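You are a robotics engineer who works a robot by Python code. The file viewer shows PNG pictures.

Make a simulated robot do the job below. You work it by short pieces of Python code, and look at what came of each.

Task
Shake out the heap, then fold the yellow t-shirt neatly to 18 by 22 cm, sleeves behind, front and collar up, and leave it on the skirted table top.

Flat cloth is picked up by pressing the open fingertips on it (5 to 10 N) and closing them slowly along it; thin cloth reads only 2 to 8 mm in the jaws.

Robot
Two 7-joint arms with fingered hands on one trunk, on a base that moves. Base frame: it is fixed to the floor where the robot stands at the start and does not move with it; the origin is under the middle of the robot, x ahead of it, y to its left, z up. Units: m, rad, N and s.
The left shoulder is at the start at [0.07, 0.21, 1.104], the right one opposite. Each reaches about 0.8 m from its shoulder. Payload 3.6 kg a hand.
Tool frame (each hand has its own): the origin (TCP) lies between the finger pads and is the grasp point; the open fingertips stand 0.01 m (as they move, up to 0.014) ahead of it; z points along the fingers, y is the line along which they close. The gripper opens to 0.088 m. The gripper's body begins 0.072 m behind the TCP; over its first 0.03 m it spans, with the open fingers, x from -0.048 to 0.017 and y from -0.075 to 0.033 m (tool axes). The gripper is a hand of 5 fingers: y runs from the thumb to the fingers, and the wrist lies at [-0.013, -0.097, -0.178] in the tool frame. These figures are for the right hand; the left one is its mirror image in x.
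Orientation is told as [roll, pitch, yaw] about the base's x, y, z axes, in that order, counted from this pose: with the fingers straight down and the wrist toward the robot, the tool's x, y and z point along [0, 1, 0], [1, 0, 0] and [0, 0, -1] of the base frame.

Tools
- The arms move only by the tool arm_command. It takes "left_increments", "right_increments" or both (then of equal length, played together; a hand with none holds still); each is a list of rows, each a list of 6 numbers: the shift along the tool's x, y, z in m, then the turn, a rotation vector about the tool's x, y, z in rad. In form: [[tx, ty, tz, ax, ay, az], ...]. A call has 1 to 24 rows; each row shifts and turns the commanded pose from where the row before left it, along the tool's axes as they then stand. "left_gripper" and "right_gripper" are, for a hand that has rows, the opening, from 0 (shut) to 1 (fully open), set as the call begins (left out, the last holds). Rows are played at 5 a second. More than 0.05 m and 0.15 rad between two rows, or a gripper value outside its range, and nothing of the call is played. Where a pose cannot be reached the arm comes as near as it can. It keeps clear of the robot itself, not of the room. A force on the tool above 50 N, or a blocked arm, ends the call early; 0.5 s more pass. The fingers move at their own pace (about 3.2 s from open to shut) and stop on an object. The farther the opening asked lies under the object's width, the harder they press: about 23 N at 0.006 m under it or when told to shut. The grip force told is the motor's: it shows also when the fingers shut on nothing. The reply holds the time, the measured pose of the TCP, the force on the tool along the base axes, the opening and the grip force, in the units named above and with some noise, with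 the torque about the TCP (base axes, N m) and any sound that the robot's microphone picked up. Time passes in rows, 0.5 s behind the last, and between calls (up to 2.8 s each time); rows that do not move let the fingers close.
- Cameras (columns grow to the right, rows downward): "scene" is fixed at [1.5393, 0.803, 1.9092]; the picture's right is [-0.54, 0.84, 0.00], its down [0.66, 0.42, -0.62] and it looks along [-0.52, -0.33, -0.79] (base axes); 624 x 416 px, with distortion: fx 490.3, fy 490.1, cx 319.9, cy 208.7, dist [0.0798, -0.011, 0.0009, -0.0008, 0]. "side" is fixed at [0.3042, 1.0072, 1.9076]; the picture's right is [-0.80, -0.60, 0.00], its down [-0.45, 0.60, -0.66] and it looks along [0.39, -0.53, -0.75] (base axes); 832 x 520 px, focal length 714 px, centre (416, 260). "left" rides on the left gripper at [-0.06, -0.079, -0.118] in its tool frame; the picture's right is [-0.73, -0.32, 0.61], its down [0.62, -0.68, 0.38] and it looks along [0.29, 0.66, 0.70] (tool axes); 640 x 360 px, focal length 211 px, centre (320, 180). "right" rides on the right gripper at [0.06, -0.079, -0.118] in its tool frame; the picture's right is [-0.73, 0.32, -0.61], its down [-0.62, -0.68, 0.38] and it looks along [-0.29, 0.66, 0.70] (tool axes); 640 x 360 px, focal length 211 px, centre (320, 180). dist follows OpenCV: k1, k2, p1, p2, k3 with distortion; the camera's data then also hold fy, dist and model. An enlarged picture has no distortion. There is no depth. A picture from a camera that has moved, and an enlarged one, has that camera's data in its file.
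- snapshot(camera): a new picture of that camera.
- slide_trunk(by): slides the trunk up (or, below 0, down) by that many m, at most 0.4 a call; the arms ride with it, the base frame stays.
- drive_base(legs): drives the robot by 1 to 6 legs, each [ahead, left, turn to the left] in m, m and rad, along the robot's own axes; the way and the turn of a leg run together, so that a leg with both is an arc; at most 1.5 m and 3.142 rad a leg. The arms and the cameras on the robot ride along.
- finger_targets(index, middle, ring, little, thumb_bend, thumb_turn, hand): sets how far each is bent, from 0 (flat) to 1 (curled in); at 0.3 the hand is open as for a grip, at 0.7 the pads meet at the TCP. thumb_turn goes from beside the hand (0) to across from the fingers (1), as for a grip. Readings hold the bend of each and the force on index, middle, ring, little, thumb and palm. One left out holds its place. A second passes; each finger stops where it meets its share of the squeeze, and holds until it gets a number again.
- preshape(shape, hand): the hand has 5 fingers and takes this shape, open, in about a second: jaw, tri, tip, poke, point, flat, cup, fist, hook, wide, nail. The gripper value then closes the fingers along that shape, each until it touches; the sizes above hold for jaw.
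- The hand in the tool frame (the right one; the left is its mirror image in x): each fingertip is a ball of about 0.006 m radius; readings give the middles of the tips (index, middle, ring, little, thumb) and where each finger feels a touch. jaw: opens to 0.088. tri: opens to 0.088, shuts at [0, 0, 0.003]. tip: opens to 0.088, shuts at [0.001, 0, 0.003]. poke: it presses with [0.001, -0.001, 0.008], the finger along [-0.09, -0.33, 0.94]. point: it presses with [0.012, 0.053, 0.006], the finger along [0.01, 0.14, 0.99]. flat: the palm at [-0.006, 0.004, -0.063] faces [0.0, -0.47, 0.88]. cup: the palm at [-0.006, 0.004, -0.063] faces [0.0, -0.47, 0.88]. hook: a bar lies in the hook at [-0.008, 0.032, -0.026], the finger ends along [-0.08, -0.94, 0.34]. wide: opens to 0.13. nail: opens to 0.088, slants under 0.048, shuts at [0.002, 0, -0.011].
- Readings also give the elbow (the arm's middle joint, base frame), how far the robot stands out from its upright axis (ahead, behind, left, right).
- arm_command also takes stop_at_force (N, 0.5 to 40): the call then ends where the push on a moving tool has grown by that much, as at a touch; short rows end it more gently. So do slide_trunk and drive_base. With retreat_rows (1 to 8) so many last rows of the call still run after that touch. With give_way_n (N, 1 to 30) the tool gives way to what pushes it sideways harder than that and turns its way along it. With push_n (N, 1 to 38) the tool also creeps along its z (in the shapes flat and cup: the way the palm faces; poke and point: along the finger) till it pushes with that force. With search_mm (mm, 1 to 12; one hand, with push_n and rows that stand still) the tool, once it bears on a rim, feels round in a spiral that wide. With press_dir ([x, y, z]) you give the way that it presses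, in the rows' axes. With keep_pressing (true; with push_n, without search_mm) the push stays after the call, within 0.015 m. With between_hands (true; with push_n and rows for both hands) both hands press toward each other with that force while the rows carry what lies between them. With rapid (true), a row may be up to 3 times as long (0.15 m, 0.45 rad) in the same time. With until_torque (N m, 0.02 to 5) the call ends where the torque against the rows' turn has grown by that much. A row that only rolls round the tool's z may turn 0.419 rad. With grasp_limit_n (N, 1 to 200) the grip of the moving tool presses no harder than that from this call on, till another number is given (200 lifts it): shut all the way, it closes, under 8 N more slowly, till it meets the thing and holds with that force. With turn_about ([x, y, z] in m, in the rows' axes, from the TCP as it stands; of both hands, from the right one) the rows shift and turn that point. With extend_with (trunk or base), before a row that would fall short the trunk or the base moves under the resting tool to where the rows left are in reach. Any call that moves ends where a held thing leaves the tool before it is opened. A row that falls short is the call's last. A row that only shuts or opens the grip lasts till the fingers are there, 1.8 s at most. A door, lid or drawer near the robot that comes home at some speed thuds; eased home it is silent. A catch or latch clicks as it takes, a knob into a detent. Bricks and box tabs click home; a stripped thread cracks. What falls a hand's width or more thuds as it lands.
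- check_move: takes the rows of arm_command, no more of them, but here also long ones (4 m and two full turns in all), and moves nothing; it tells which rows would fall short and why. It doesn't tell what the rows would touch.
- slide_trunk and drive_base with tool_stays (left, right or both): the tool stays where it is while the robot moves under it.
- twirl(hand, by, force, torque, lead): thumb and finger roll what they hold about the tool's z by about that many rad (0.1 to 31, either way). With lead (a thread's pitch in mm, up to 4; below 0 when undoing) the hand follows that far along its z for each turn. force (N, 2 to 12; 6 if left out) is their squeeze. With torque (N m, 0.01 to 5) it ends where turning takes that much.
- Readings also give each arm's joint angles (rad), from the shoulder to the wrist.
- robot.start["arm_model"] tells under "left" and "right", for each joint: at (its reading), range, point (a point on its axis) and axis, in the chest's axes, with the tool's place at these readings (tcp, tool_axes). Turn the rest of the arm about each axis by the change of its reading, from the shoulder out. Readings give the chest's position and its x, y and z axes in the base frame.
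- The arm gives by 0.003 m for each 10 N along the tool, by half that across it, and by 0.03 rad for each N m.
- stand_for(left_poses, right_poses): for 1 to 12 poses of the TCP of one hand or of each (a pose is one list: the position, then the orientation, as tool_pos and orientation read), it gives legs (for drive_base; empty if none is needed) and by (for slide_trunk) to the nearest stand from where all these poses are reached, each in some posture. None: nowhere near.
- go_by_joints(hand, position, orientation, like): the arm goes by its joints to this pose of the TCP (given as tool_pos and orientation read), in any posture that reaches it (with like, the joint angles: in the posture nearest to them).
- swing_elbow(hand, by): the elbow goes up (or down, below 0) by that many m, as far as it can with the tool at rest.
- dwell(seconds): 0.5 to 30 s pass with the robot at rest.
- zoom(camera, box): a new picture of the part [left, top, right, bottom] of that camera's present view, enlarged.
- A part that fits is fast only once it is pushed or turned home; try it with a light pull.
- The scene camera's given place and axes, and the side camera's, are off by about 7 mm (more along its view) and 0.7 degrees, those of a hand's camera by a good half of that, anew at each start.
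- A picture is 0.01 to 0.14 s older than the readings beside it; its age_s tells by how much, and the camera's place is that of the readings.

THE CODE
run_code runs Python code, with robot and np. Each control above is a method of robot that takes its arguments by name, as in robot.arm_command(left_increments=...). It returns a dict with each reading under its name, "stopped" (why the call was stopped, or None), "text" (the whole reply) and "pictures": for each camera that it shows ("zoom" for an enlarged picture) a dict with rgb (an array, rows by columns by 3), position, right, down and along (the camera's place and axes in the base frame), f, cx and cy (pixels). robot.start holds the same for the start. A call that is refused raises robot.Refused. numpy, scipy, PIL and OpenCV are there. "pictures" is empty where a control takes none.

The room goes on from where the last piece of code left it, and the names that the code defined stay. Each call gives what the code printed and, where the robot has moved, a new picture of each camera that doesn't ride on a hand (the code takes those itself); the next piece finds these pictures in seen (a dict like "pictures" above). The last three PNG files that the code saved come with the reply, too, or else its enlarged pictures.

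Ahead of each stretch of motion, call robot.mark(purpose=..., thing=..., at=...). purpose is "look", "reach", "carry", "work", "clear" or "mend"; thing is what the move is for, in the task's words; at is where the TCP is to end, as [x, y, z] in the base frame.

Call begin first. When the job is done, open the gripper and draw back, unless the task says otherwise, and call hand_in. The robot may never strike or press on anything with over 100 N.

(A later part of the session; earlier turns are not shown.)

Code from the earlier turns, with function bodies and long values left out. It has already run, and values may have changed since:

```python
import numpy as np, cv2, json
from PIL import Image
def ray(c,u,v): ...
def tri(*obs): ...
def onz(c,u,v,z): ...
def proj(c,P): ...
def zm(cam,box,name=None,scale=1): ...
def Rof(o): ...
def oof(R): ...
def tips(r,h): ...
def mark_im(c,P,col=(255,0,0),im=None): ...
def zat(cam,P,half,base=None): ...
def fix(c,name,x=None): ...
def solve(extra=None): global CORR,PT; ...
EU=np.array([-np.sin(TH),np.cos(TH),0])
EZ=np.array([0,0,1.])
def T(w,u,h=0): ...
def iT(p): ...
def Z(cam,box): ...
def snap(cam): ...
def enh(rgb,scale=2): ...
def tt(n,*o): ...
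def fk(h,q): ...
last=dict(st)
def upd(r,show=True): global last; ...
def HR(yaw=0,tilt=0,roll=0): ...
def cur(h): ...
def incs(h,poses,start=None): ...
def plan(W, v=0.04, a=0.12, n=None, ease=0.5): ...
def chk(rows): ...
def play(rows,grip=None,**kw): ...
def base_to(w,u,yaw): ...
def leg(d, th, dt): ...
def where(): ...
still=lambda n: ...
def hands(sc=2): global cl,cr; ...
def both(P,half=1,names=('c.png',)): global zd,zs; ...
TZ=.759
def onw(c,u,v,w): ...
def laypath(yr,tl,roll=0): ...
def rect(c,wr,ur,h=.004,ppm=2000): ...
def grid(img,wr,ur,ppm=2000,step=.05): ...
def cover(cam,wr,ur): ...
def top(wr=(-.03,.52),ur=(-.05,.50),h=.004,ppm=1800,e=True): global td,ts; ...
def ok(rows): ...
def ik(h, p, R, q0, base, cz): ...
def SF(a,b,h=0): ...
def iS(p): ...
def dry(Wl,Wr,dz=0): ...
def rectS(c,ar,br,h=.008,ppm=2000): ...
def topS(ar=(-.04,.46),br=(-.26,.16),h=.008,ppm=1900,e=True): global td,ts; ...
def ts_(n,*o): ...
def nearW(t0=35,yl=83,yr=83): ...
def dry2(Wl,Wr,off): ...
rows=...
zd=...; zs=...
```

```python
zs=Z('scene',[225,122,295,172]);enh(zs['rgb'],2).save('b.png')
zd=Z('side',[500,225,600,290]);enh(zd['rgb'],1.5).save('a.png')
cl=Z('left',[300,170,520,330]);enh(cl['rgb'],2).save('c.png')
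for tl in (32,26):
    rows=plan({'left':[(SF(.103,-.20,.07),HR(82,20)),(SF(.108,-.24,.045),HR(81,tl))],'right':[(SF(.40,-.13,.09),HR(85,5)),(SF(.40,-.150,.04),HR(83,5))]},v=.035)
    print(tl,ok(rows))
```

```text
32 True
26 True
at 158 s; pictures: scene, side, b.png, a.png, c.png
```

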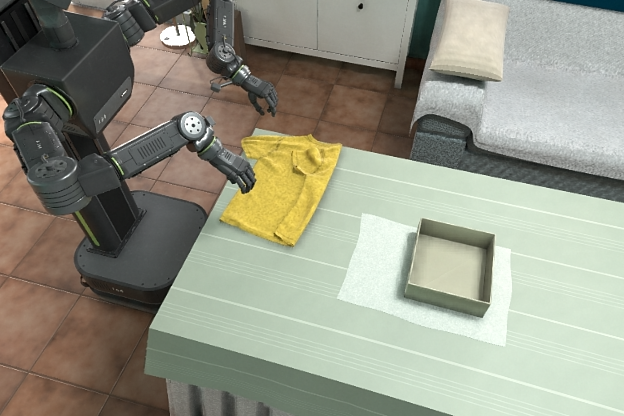

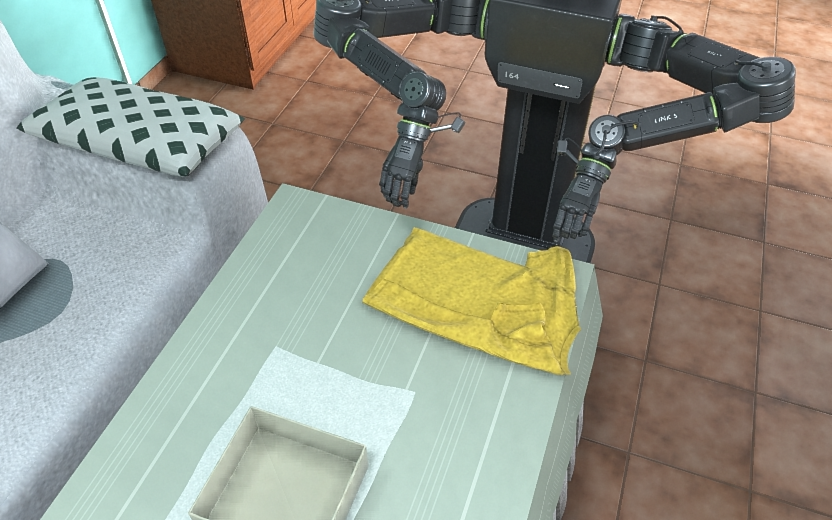

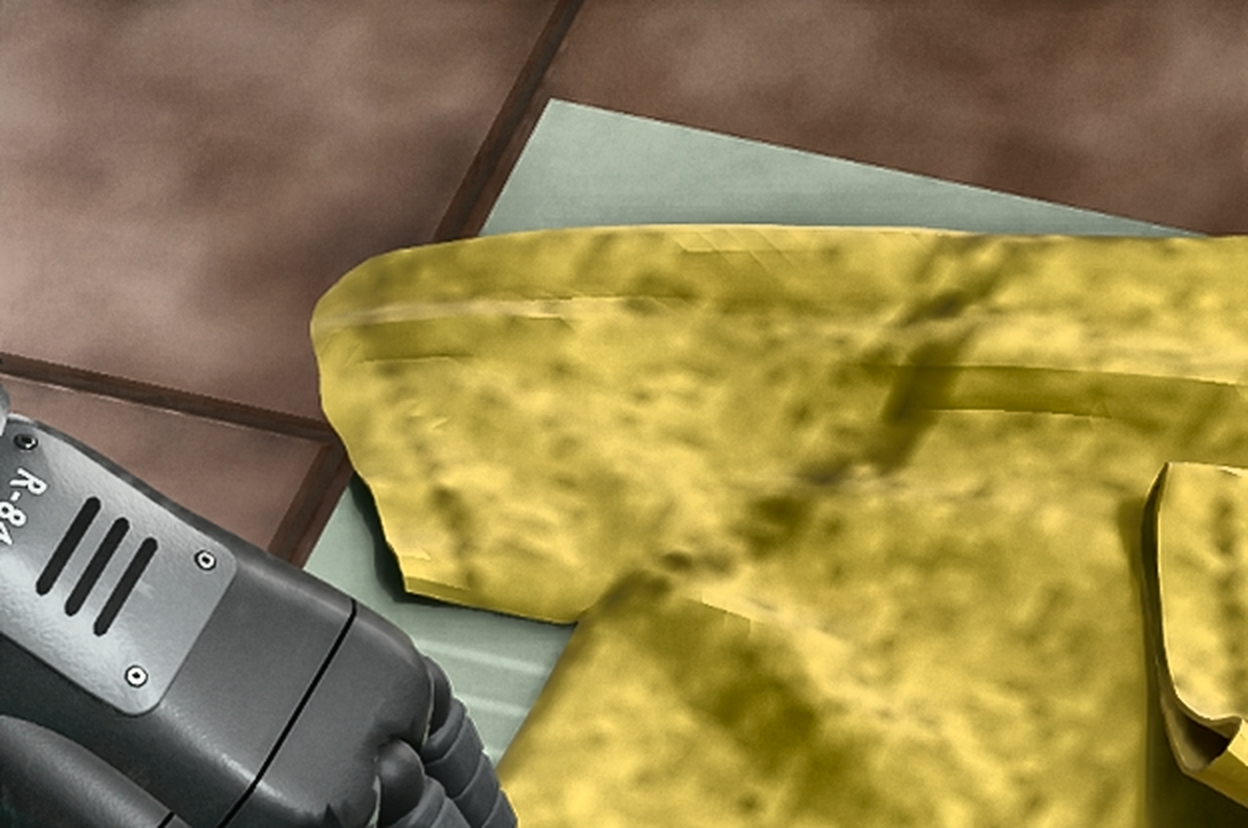

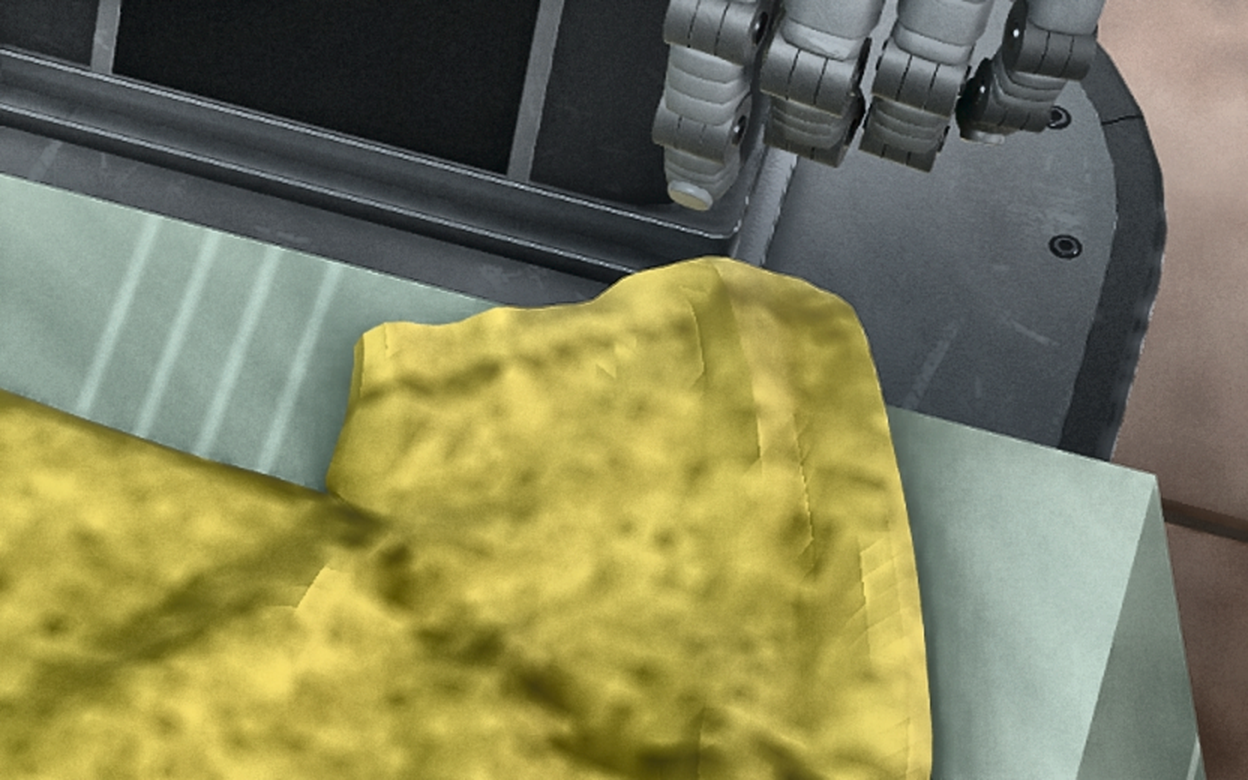

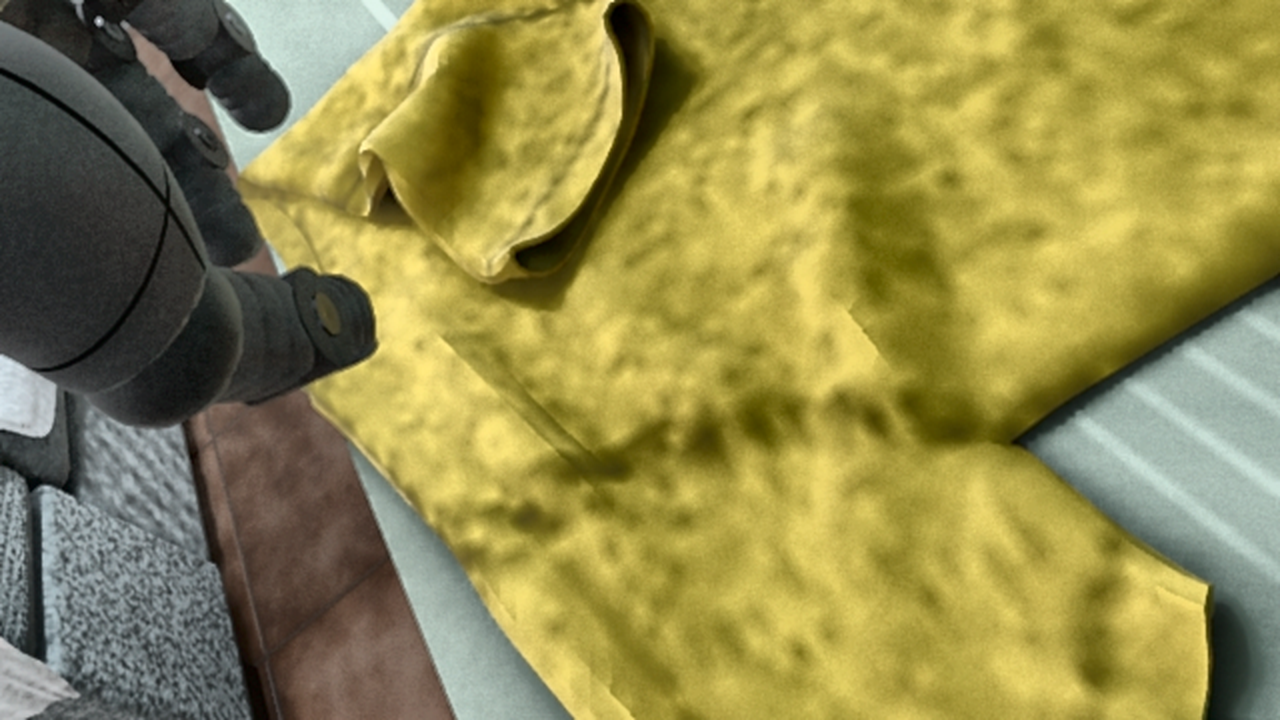

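```python
p,e=tri((zd,715/1.5,258/1.5),(zs,313/2,322/2));print('tip',iT(p),iS(p),e)
p,e=tri((zd,850/1.5,305/1.5),(zs,372/2,258/2));print('top',iT(p),iS(p),e)
rows=plan({'left':[(SF(.103,-.20,.07),HR(82,20)),(SF(.108,-.24,.045),HR(81,31))],'right':[(SF(.40,-.13,.09),HR(85,5)),(SF(.40,-.150,.04),HR(83,5))]},v=.03)
play(rows,{'left':.55,'right':.32})
print(iT(tips(last,'left')),iS(tips(last,'right')),last['left_elbow'],last['right_elbow'])
cl=Z('left',[260,120,500,320]);cr=Z('right',[160,120,400,320])
enh(cl['rgb'],2).save('a.png');enh(cr['rgb'],2).save('b.png')
```

```text
tip [ 0.0842 -0.0171  0.0125] [ 0.1242 -0.2387  0.0125] [0.0016, 0.0016]
top [ 0.0594 -0.0155  0.0091] [ 0.0994 -0.2402  0.0091] [0.0001, 0.0001]
t 159.9 stopped None
  left [ 0.0674 -0.0161  0.0453] ori [ -0.1 -31.1  81. ] F [0.0, 0.6, 0.8] w 0.0477 g 0.0 ff [0.0, 0.0, 0.1, 0.0, 0.1, 0.0]
  right [0.3681 0.0374 0.0395] ori [ 0.2 -5.  82.9] F [0.0, 0.2, 0.4] w 0.0275 g 0.1 ff [0.0, 0.1, 0.0, 0.0, 0.1, 0.0]
  > left joints allow a turn about the tool's z of: [1.222, -0.175]
  > right joints allow a turn about the tool's z of: [4.887, -1.047]
  > stops so far: 1
[[ 0.0759  0.0102  0.0584]
 [ 0.063   0.0122  0.0584]
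 [ 0.0493  0.0133  0.0597]
 [ 0.0352  0.012   0.0697]
 [ 0.0629 -0.0412  0.0273]] [[ 0.3947 -0.1295  0.0375]
 [ 0.4088 -0.1293  0.0382]
 [ 0.4216 -0.1296  0.0421]
 [ 0.436  -0.1288  0.0509]
 [ 0.3996 -0.1703  0.0355]] [0.426, -0.307, 1.02] [1.24, 0.014, 1.081]
at 160 s; pictures: scene, side, a.png, b.png
```

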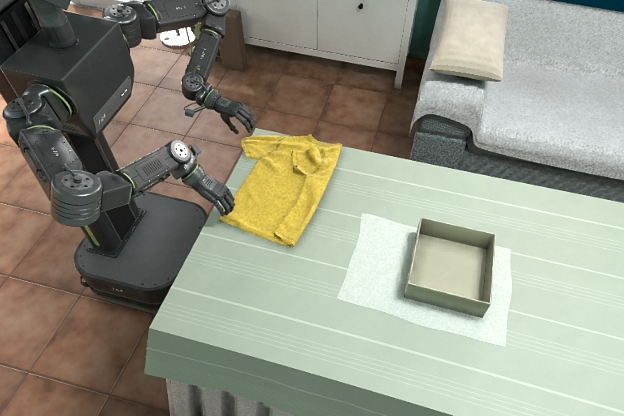

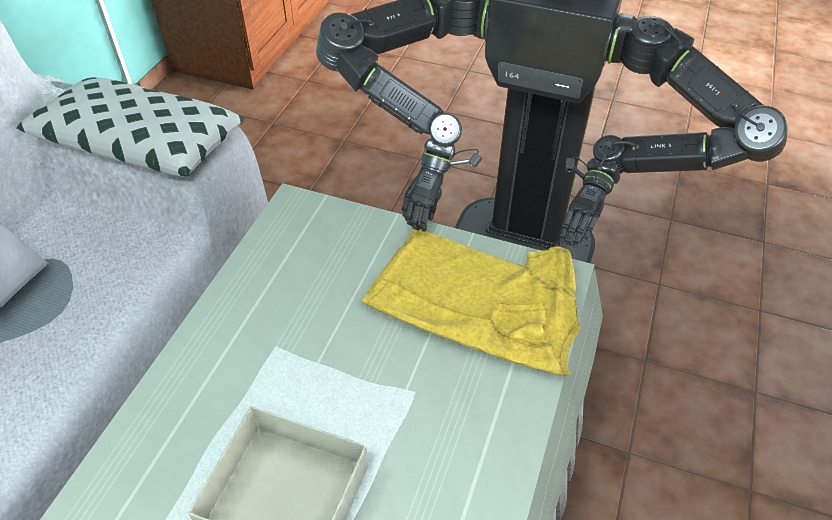

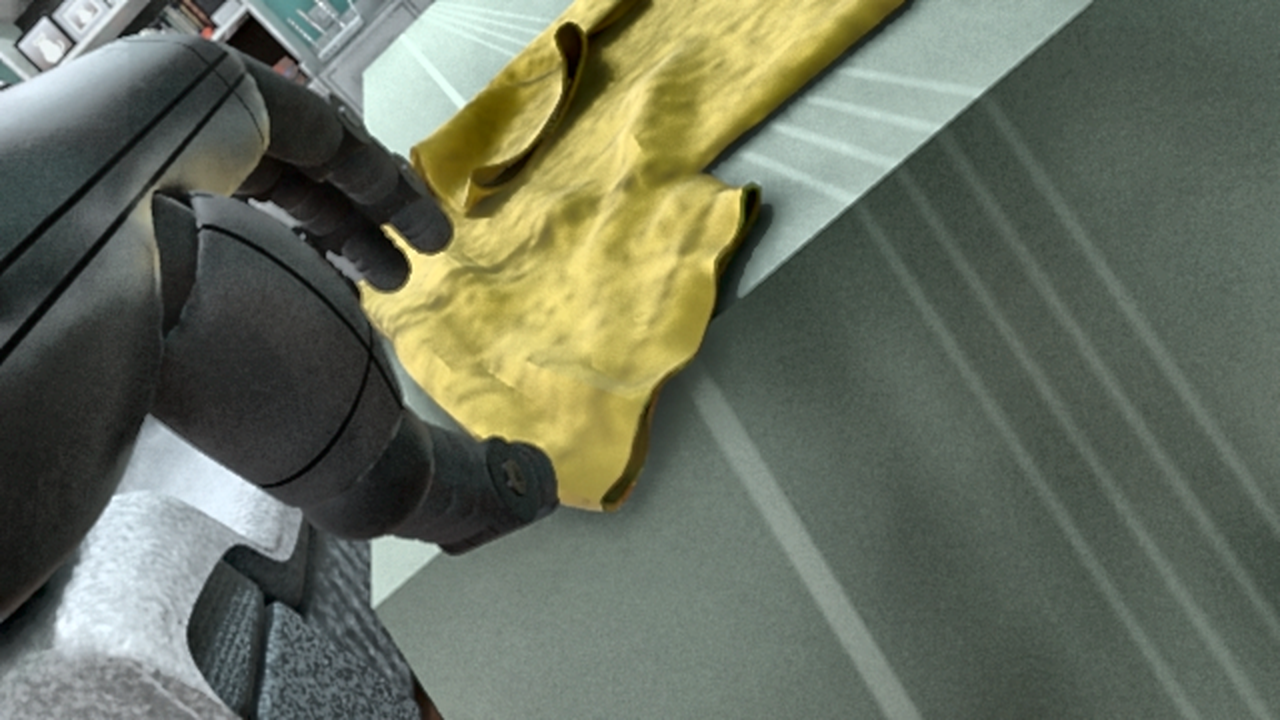

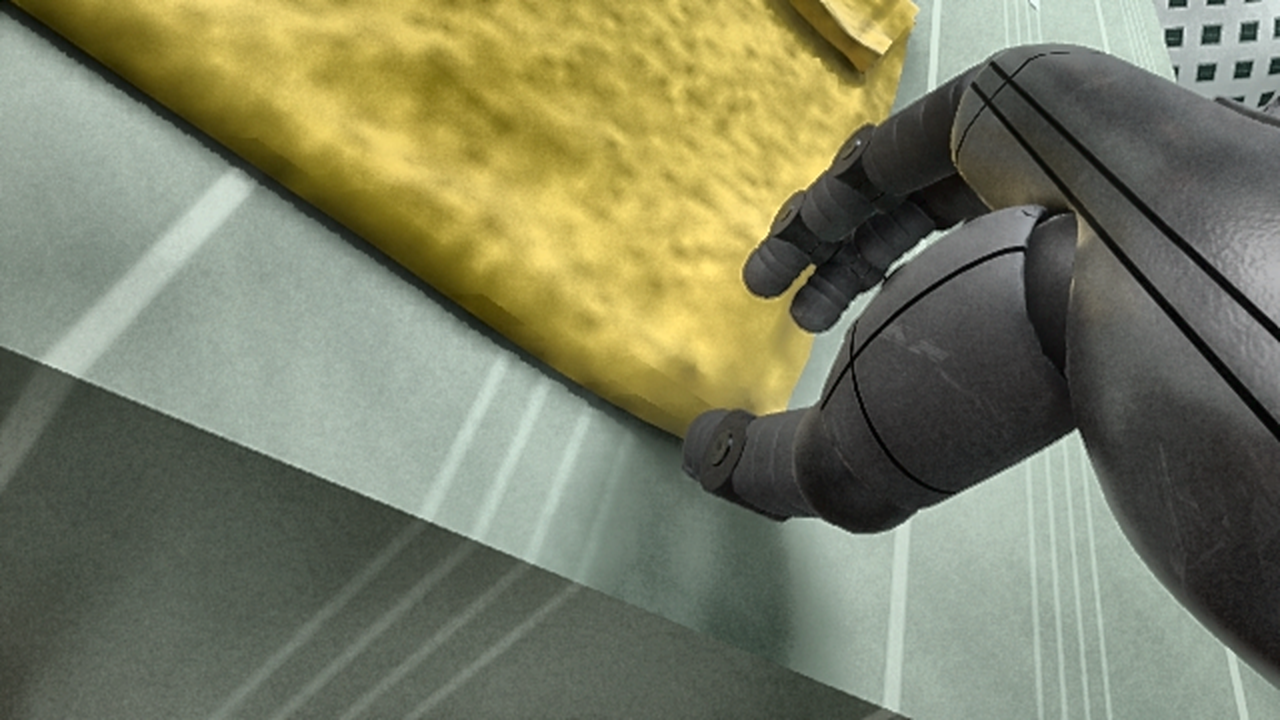

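```python
print([iS(onz(cr,u/2,v/2,TZ+.003)) for u,v in [(250,165),(500,335),(670,432),(790,400)]])
rows=plan({'left':[(T(.074,-.014,.014),HR(81,31)),(T(.074,-.004,.0100),HR(81,31))],'right':[(SF(.402,-.149,.017),HR(83,4.5)),(SF(.402,-.149,.0108),HR(83,4.5))]},v=.012)
if ok(rows):
    play(rows)
    r=upd(robot.arm_command(right_increments=still(5),push_n=6))
    print(iT(tips(last,'left')),iS(tips(last,'right')))
    cl=Z('left',[260,120,500,320]);cr=Z('right',[160,120,400,320])
    enh(np.vstack([cl['rgb'],cr['rgb']]),1.5).save('a.png')
else: chk(rows)
```

```text
[array([ 0.3025, -0.1585,  0.003 ]), array([ 0.3585, -0.1585,  0.003 ]), array([ 0.4027, -0.1547,  0.003 ]), array([ 0.4307, -0.127 ,  0.003 ])]
t 161.3 stopped None
  left [ 0.0744 -0.0039  0.0096] ori [ -0.1 -31.   81. ] F [0.1, 0.2, 0.7] w 0.0477 g 0.1 ff [0.0, 0.1, 0.0, 0.0, 0.0, 0.1]
  right [0.371  0.0382 0.0115] ori [ 0.  -4.5 82.9] F [-0.5, 0.6, 0.5] w 0.0275 g 0.0 ff [0.1, 0.1, 0.0, 0.1, 0.0, 0.0]
  > left joints allow a turn about the tool's z of: [1.396, -0.175]
  > right joints allow a turn about the tool's z of: [4.887, -1.047]
  > stops so far: 1
t 162.5 stopped None
  left [ 0.0741 -0.004   0.0098] ori [ -0.1 -31.   81. ] F [0.1, 0.3, 0.9] w 0.0477 g 0.0 ff [0.1, 0.1, 0.1, 0.0, 0.0, 0.1]
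  right [0.3708 0.038  0.0108] ori [ 0.1 -4.4 83. ] F [-0.2, 0.0, 6.9] w 0.0285 g 0.0 ff [0.1, 0.1, 0.1, 0.1, 5.9, 0.0]
  > right joints allow a turn about the tool's z of: [4.887, -1.047]
  > stops so far: 1
[[ 0.0827  0.0223  0.0229]
 [ 0.0697  0.0243  0.0228]
 [ 0.056   0.0254  0.0241]
 [ 0.0419  0.0242  0.0342]
 [ 0.0696 -0.0292 -0.0081]] [[ 0.3973 -0.1285  0.0086]
 [ 0.4114 -0.1284  0.0093]
 [ 0.4242 -0.1285  0.0132]
 [ 0.4385 -0.1277  0.0221]
 [ 0.4024 -0.1692  0.0076]]
at 163 s; pictures: scene, side, a.png
```

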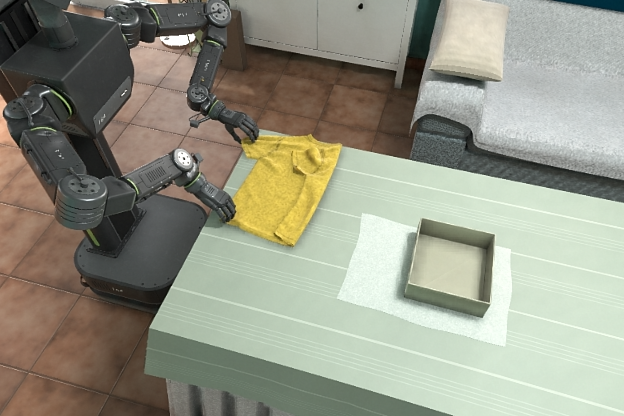

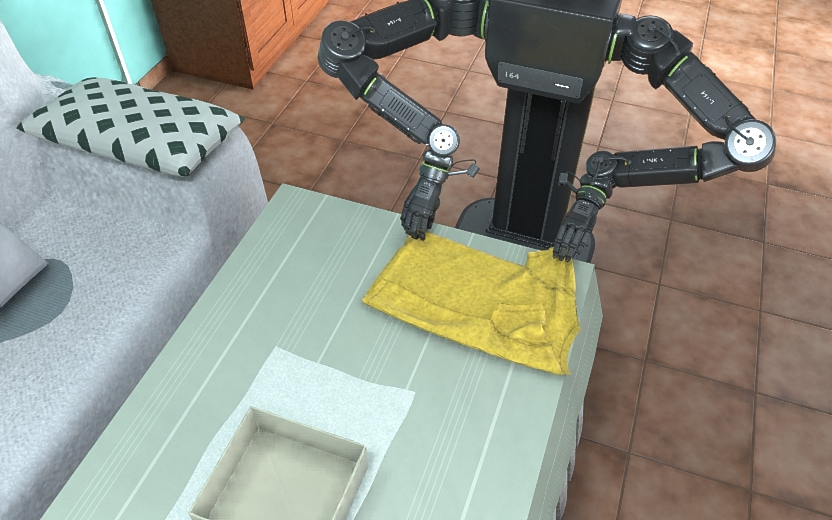

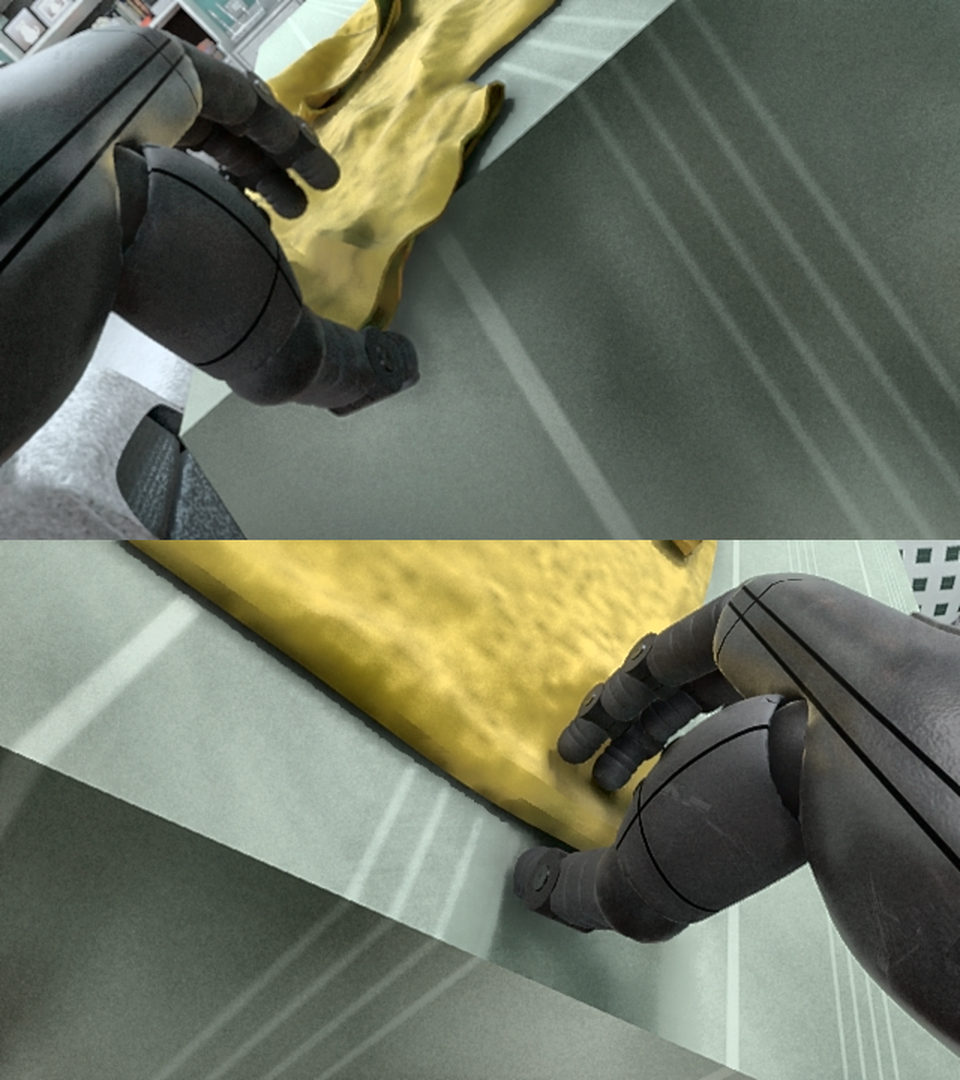

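```python
p,R=cur('right');d=R.T@(-.001*EZ+.004*EU)
r=upd(robot.arm_command(left_increments=still(10),right_increments=[[0.]*6]+[[*map(float,d/4),0,0,0]]*4+still(5),left_gripper=0,right_gripper=0))
print(last['left_fingertips'],last['right_fingertips'])
robot.mark(purpose='work',thing='yellow t-shirt (fold near side)',at=list(map(float,SF(.105,.04,.035))))
rows=plan({'left':[(SF(.112,-.218,.04),HR(81,28)),(SF(.110,-.195,.075),HR(82,22))],'right':[(SF(.402,-.141,.022),HR(83,4)),(SF(.402,-.132,.034),HR(83,3))]},v=.018)
if ok(rows): play(rows)
else: chk(rows)
cl=snap('left');cr=snap('right');enh(np.vstack([cl['rgb'],cr['rgb']]),1.7).save('a.png')
topS()
```

```text
t 167.7 stopped None
  left [ 0.0744 -0.0038  0.0101] ori [  0.  -31.1  81. ] F [-0.8, -0.1, 4.1] w 0.0 g 22.9 ff [0.0, 0.1, 0.1, 0.0, 0.1, 0.0]
  right [0.371  0.0424 0.0105] ori [-0.1 -4.6 83. ] F [-0.1, -0.5, 5.5] w 0.0 g 23.0 ff [0.1, 0.1, 0.1, 0.0, 0.1, 0.0]
  > left joints allow a turn about the tool's z of: [1.396, -0.175]
  > right joints allow a turn about the tool's z of: [2.443, -1.047]
  > stops so far: 1
[[-0.0064, 0.0069, 0.0044], [0.0098, -0.004, 0.0016], [0.0233, -0.0006, 0.0003], [0.036, -0.0002, -0.0098], [-0.0008, 0.0, 0.0033]] [[0.0058, 0.0, 0.0026], [-0.0076, 0.0022, 0.0031], [-0.0229, -0.0016, -0.0003], [-0.0353, 0.0005, -0.0097], [-0.0002, -0.0042, 0.0027]]
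t 169.3 stopped None
  left [0.076  0.029  0.0733] ori [  0.2 -21.9  82. ] F [0.1, 0.1, 0.1] w 0.0 g 23.1 ff [0.0, 0.0, 0.1, 0.0, 0.0, 0.0]
  right [0.3734 0.0555 0.0318] ori [ 0.  -3.2 83. ] F [-0.1, 0.1, 0.0] w 0.0 g 23.1 ff [0.0, 0.0, 0.0, 0.0, 0.0, 0.1]
  > left joints allow a turn about the tool's z of: [1.047, -0.175]
  > right joints allow a turn about the tool's z of: [1.92, -0.873]
  > stops so far: 1
panel (950, 799, 3)
at 170 s; pictures: scene, side, a.png, top.png
```

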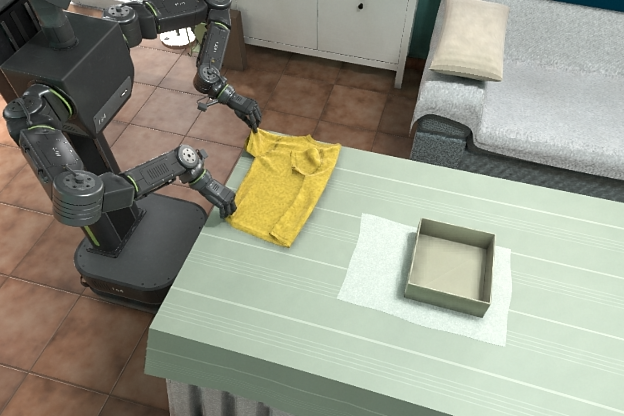

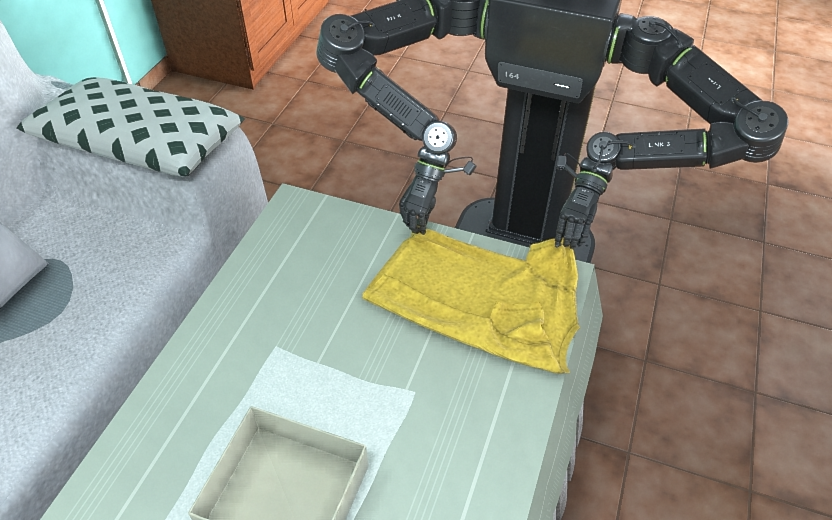

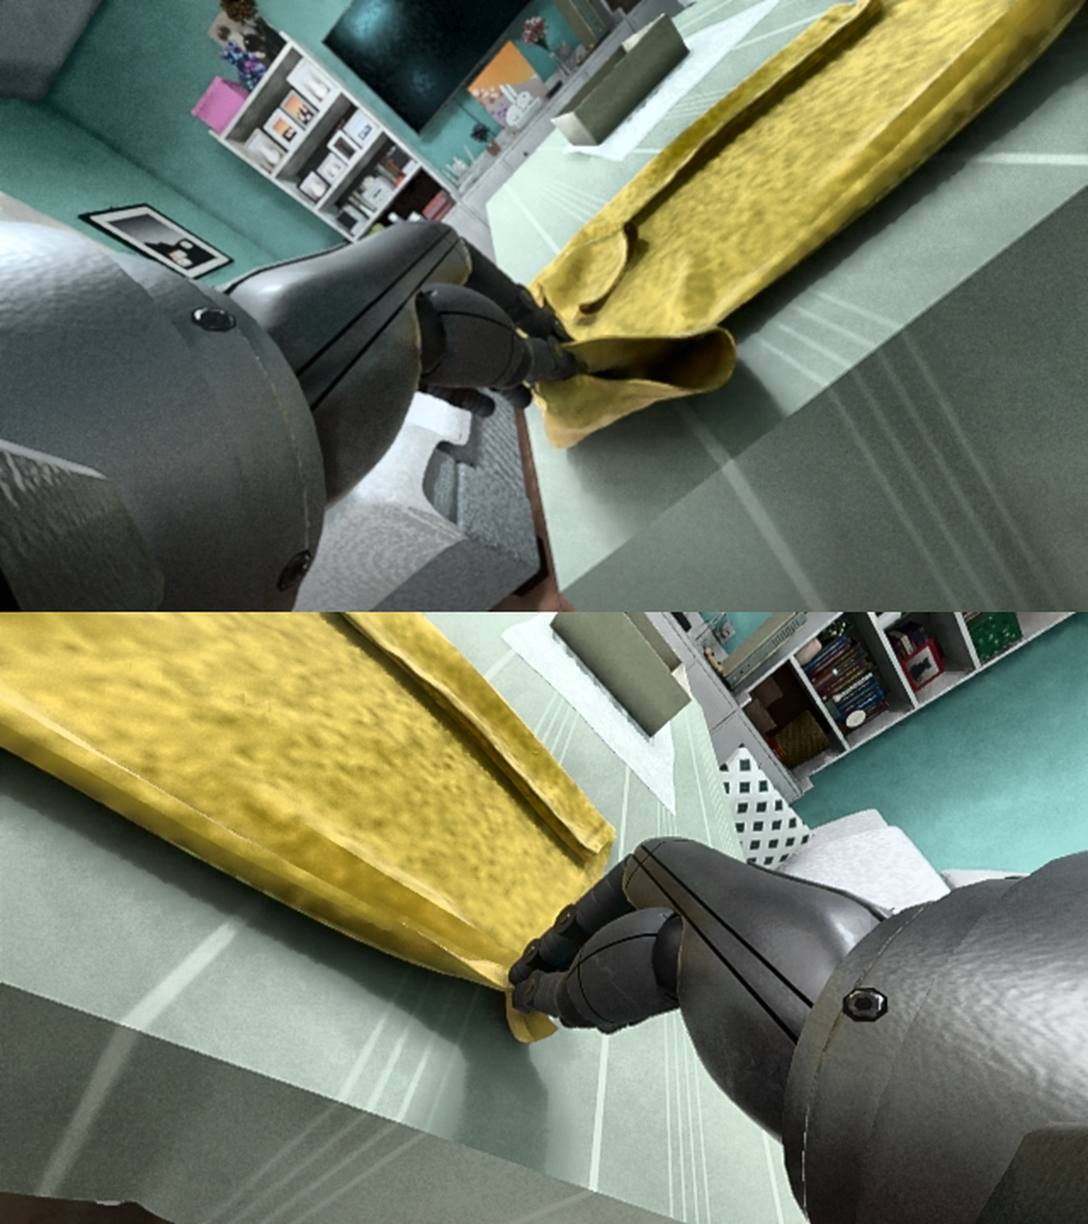

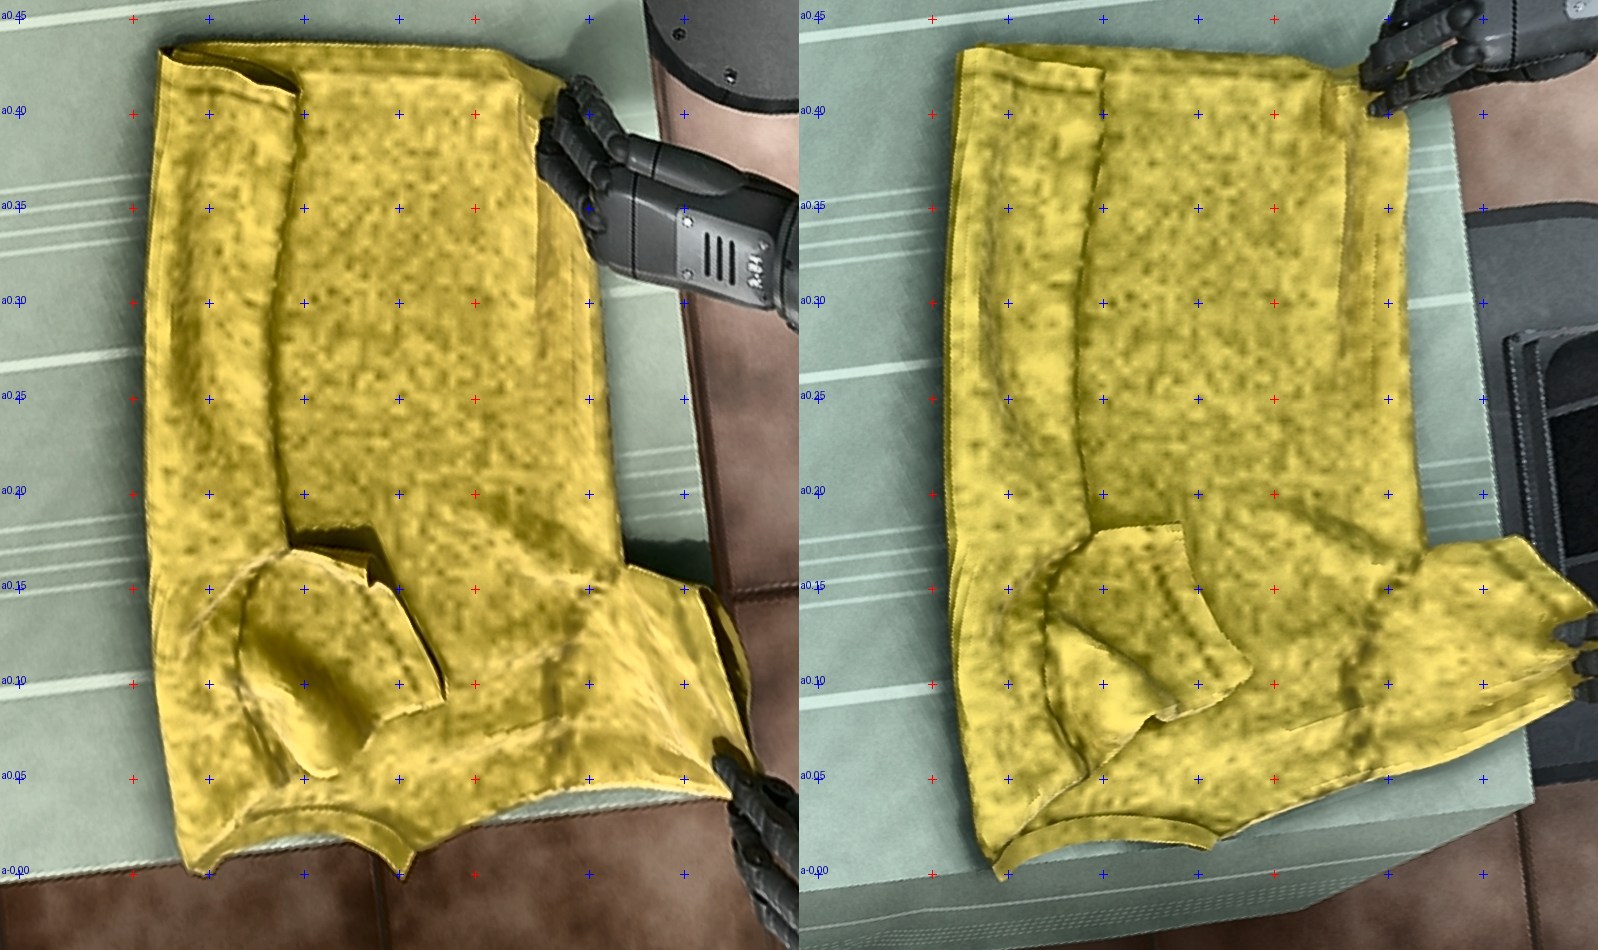

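```python
rows=plan({'left':[(SF(.107,-.12,.125),HR(83,12)),(SF(.103,-.045,.118),HR(83,0)),(SF(.101,.008,.08),HR(83,-9)),(SF(.101,.032,.04),HR(83,-13))],
 'right':[(SF(.402,-.112,.047),HR(83,-1)),(SF(.402,-.085,.048),HR(83,-8)),(SF(.402,-.066,.038),HR(83,-13)),(SF(.402,-.058,.024),HR(83,-16))]},v=.022)
if ok(rows): play(rows)
else: chk(rows)
cl=snap('left');cr=snap('right');enh(np.vstack([cl['rgb'],cr['rgb']]),1.7).save('a.png')
topS(br=(-.17,.15),ppm=2100)
zs=Z('scene',[250,115,360,195]);enh(zs['rgb'],2).save('b.png')
```

```text
t 174.8 stopped None
  left [0.0935 0.2535 0.0403] ori [ 0.  12.8 82.9] F [1.0, 0.5, -0.4] w 0.0 g 22.6 ff [0.0, 0.0, 0.0, 0.0, 0.0, 0.0]
  right [0.3819 0.1284 0.0237] ori [ 0.1 16.2 83. ] F [-0.7, 0.6, 1.1] w 0.0 g 22.8 ff [0.0, 0.0, 0.1, 0.0, 0.0, 0.0]
  > left joints allow a turn about the tool's z of: [0.349, -0.698]
  > right joints allow a turn about the tool's z of: [1.047, -0.698]
  > stops so far: 1
panel (1050, 672, 3)
at 175 s; pictures: scene, side, a.png, top.png, b.png
```

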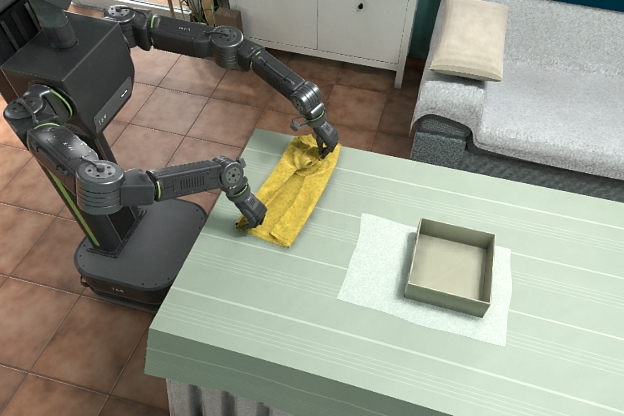

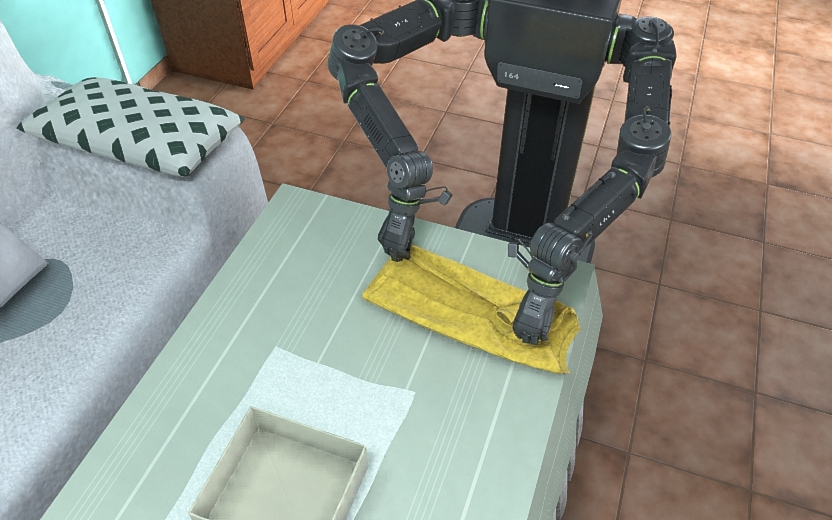

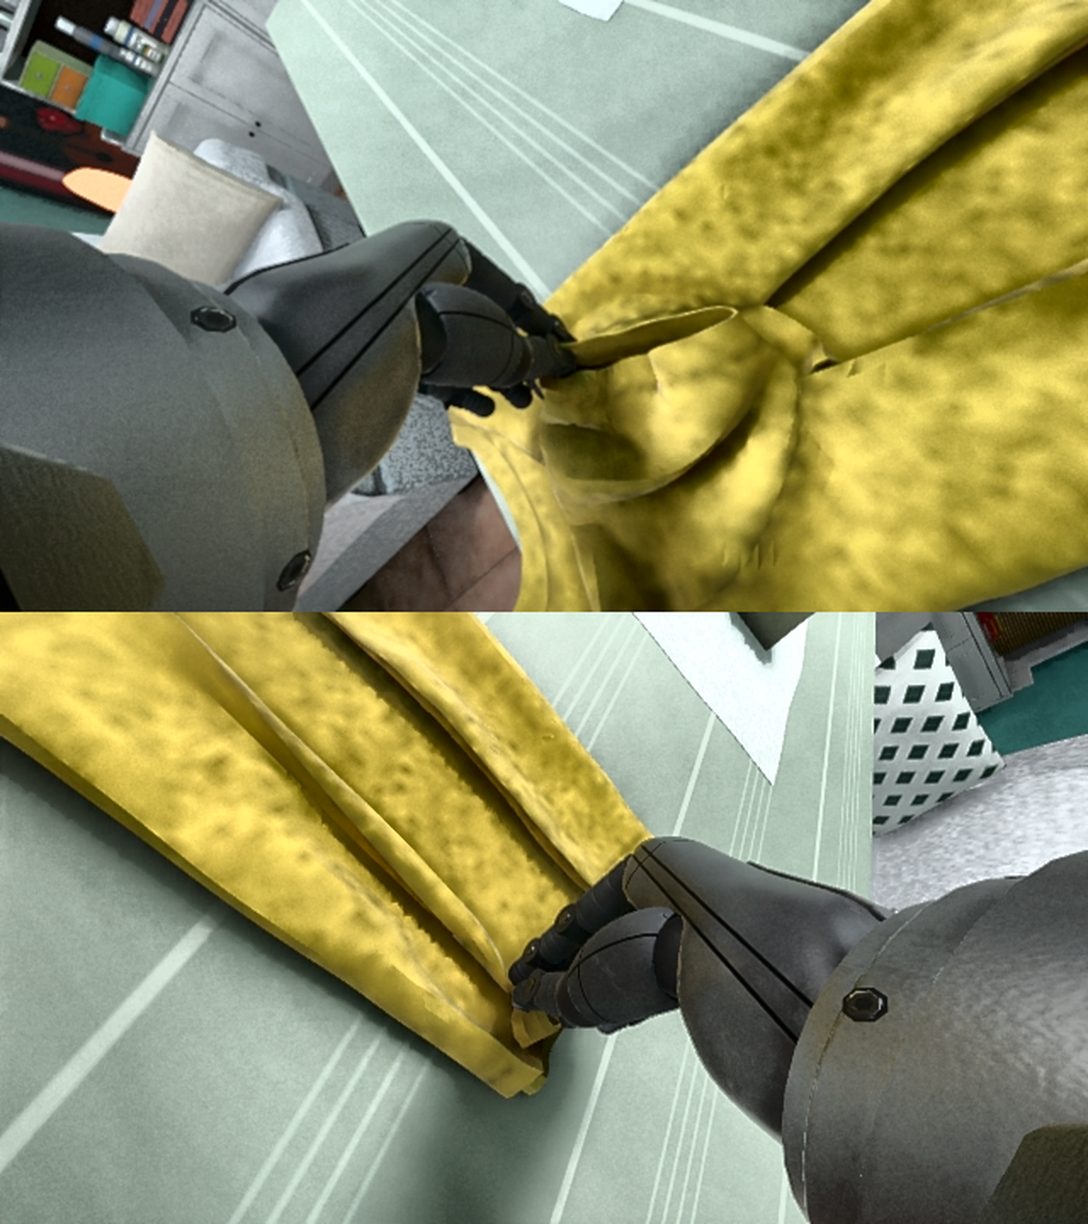

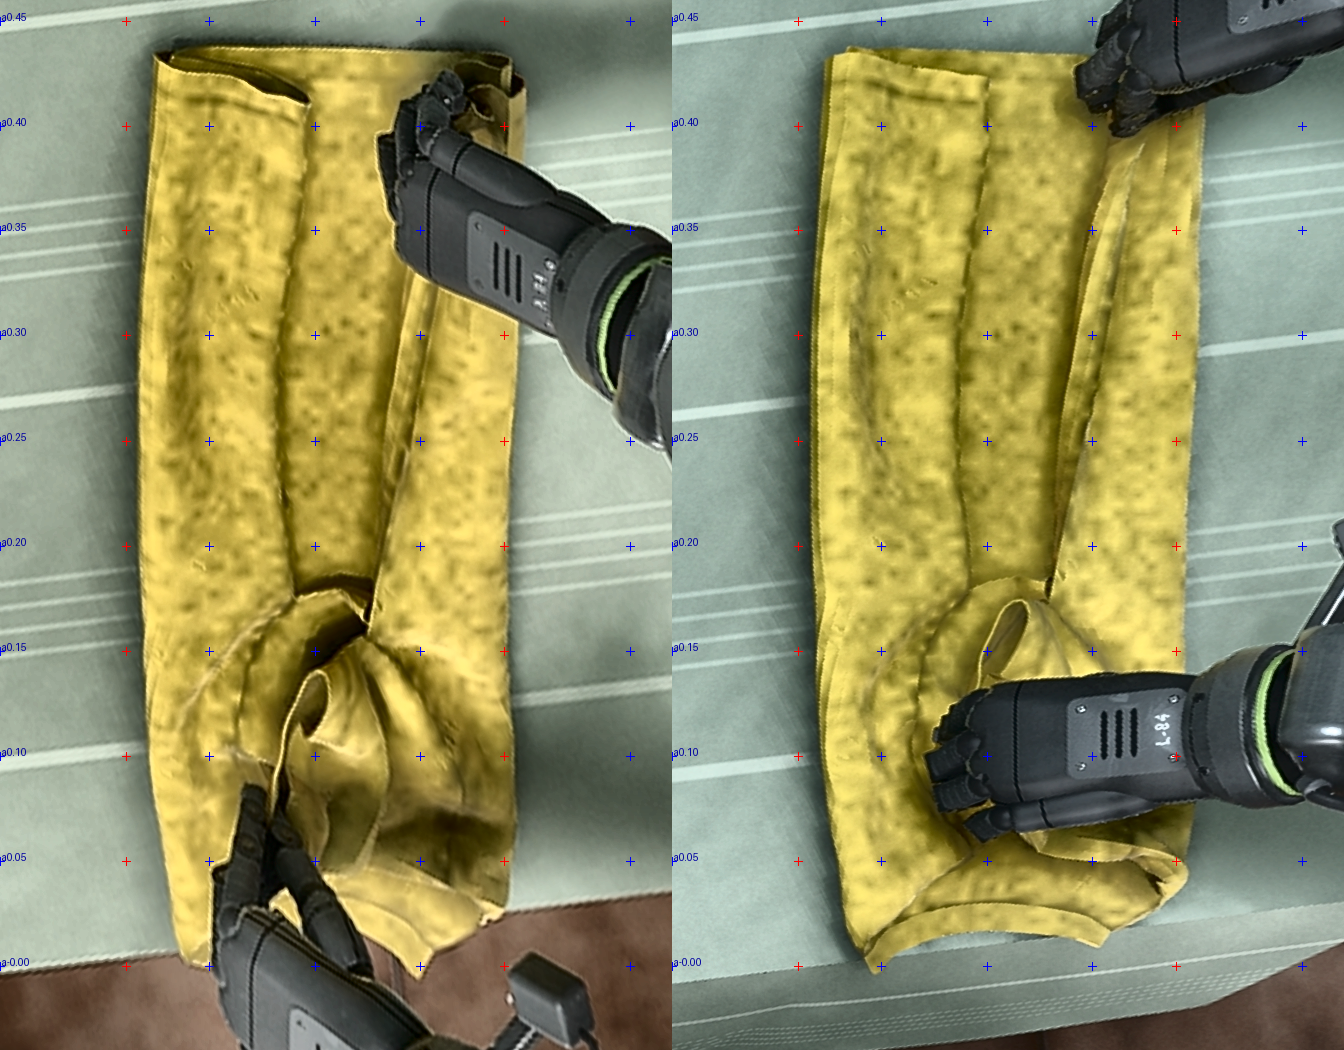

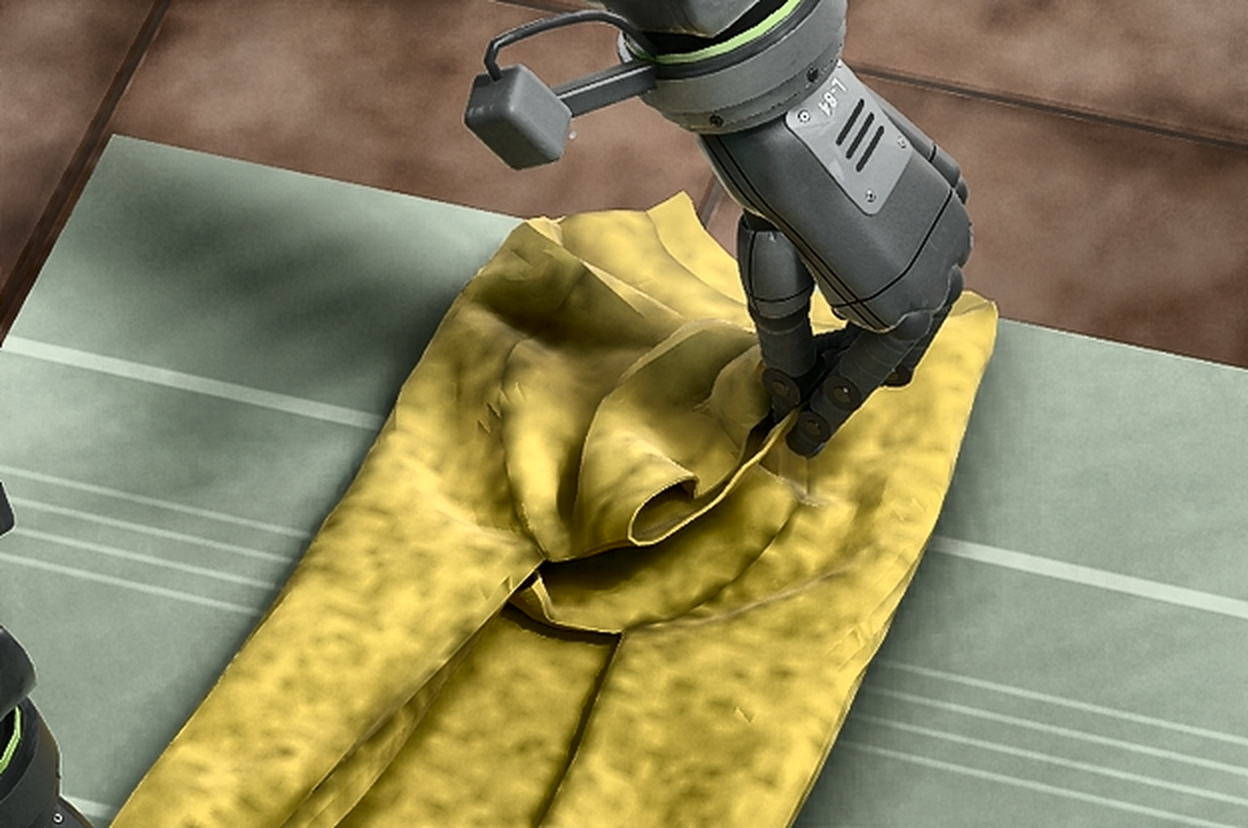

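```python
rows=plan({'left':[(SF(.101,.044,.032),HR(83,-13))],'right':[(SF(.402,-.053,.017),HR(83,-18))]},n=3)
play(rows)
robot.mark(purpose='clear',thing='yellow t-shirt',at=list(map(float,SF(.10,.06,.09))))
rows=plan({'left':[(SF(.101,.056,.036),HR(83,-10))],'right':[(SF(.402,-.046,.02),HR(83,-12))]},n=7,ease=0)
play(rows,{'left':.36,'right':.32})
rows=plan({'left':[(SF(.101,.058,.06),HR(83,-6))],'right':[(SF(.402,-.044,.042),HR(83,-6))]},v=.012)
play(rows)
cl=Z('left',[260,120,500,320]);cr=Z('right',[160,120,400,320])
enh(np.vstack([cl['rgb'],cr['rgb']]),1.5).save('a.png')
topS(br=(-.17,.15),ppm=2100)
zs=Z('scene',[220,110,370,255]);enh(zs['rgb'],2).save('b.png')
```

```text
t 176.0 stopped None
  left [0.0961 0.2675 0.032 ] ori [-0.3 13.4 82.8] F [0.6, 0.2, -0.3] w 0.0 g 23.0 ff [0.0, 0.0, 0.0, 0.0, 0.1, 0.0]
  right [0.3825 0.1331 0.0171] ori [ 0.  17.9 83. ] F [-0.3, 0.4, 1.3] w 0.0 g 22.9 ff [0.1, 0.0, 0.1, 0.0, 0.0, 0.0]
  > left joints allow a turn about the tool's z of: [0.0, -0.349]
  > right joints allow a turn about the tool's z of: [1.047, -0.524]
  > stops so far: 1
t 178.4 stopped None
  left [0.0962 0.2787 0.0357] ori [ 0.1 10.1 83.1] F [0.8, 0.5, -0.2] w 0.0322 g 0.1 ff [0.0, 0.0, 0.0, 0.0, 0.0, 0.1]
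  right [0.3834 0.1407 0.0196] ori [-0.2 12.1 83. ] F [-0.7, 0.5, 0.4] w 0.0285 g 0.0 ff [0.0, 0.0, 0.0, 0.1, 0.0, 0.1]
  > left joints allow a turn about the tool's z of: [0.0, -0.349]
  > right joints allow a turn about the tool's z of: [1.222, -0.698]
  > stops so far: 1
t 179.7 stopped None
  left [0.0974 0.2791 0.06  ] ori [ 0.2  6.  83.2] F [0.5, 0.1, -0.5] w 0.0322 g 0.1 ff [0.1, 0.1, 0.0, 0.0, 0.1, 0.1]
  right [0.3823 0.1421 0.0421] ori [ 0.2  6.1 83. ] F [0.2, 1.0, -0.5] w 0.0285 g 0.1 ff [0.1, 0.1, 0.0, 0.1, 0.0, 0.0]
  > left joints allow a turn about the tool's z of: [0.349, -0.524]
  > right joints allow a turn about the tool's z of: [1.222, -0.698]
  > stops so far: 1
panel (1050, 672, 3)
at 180 s; pictures: scene, side, a.png, top.png, b.png
```

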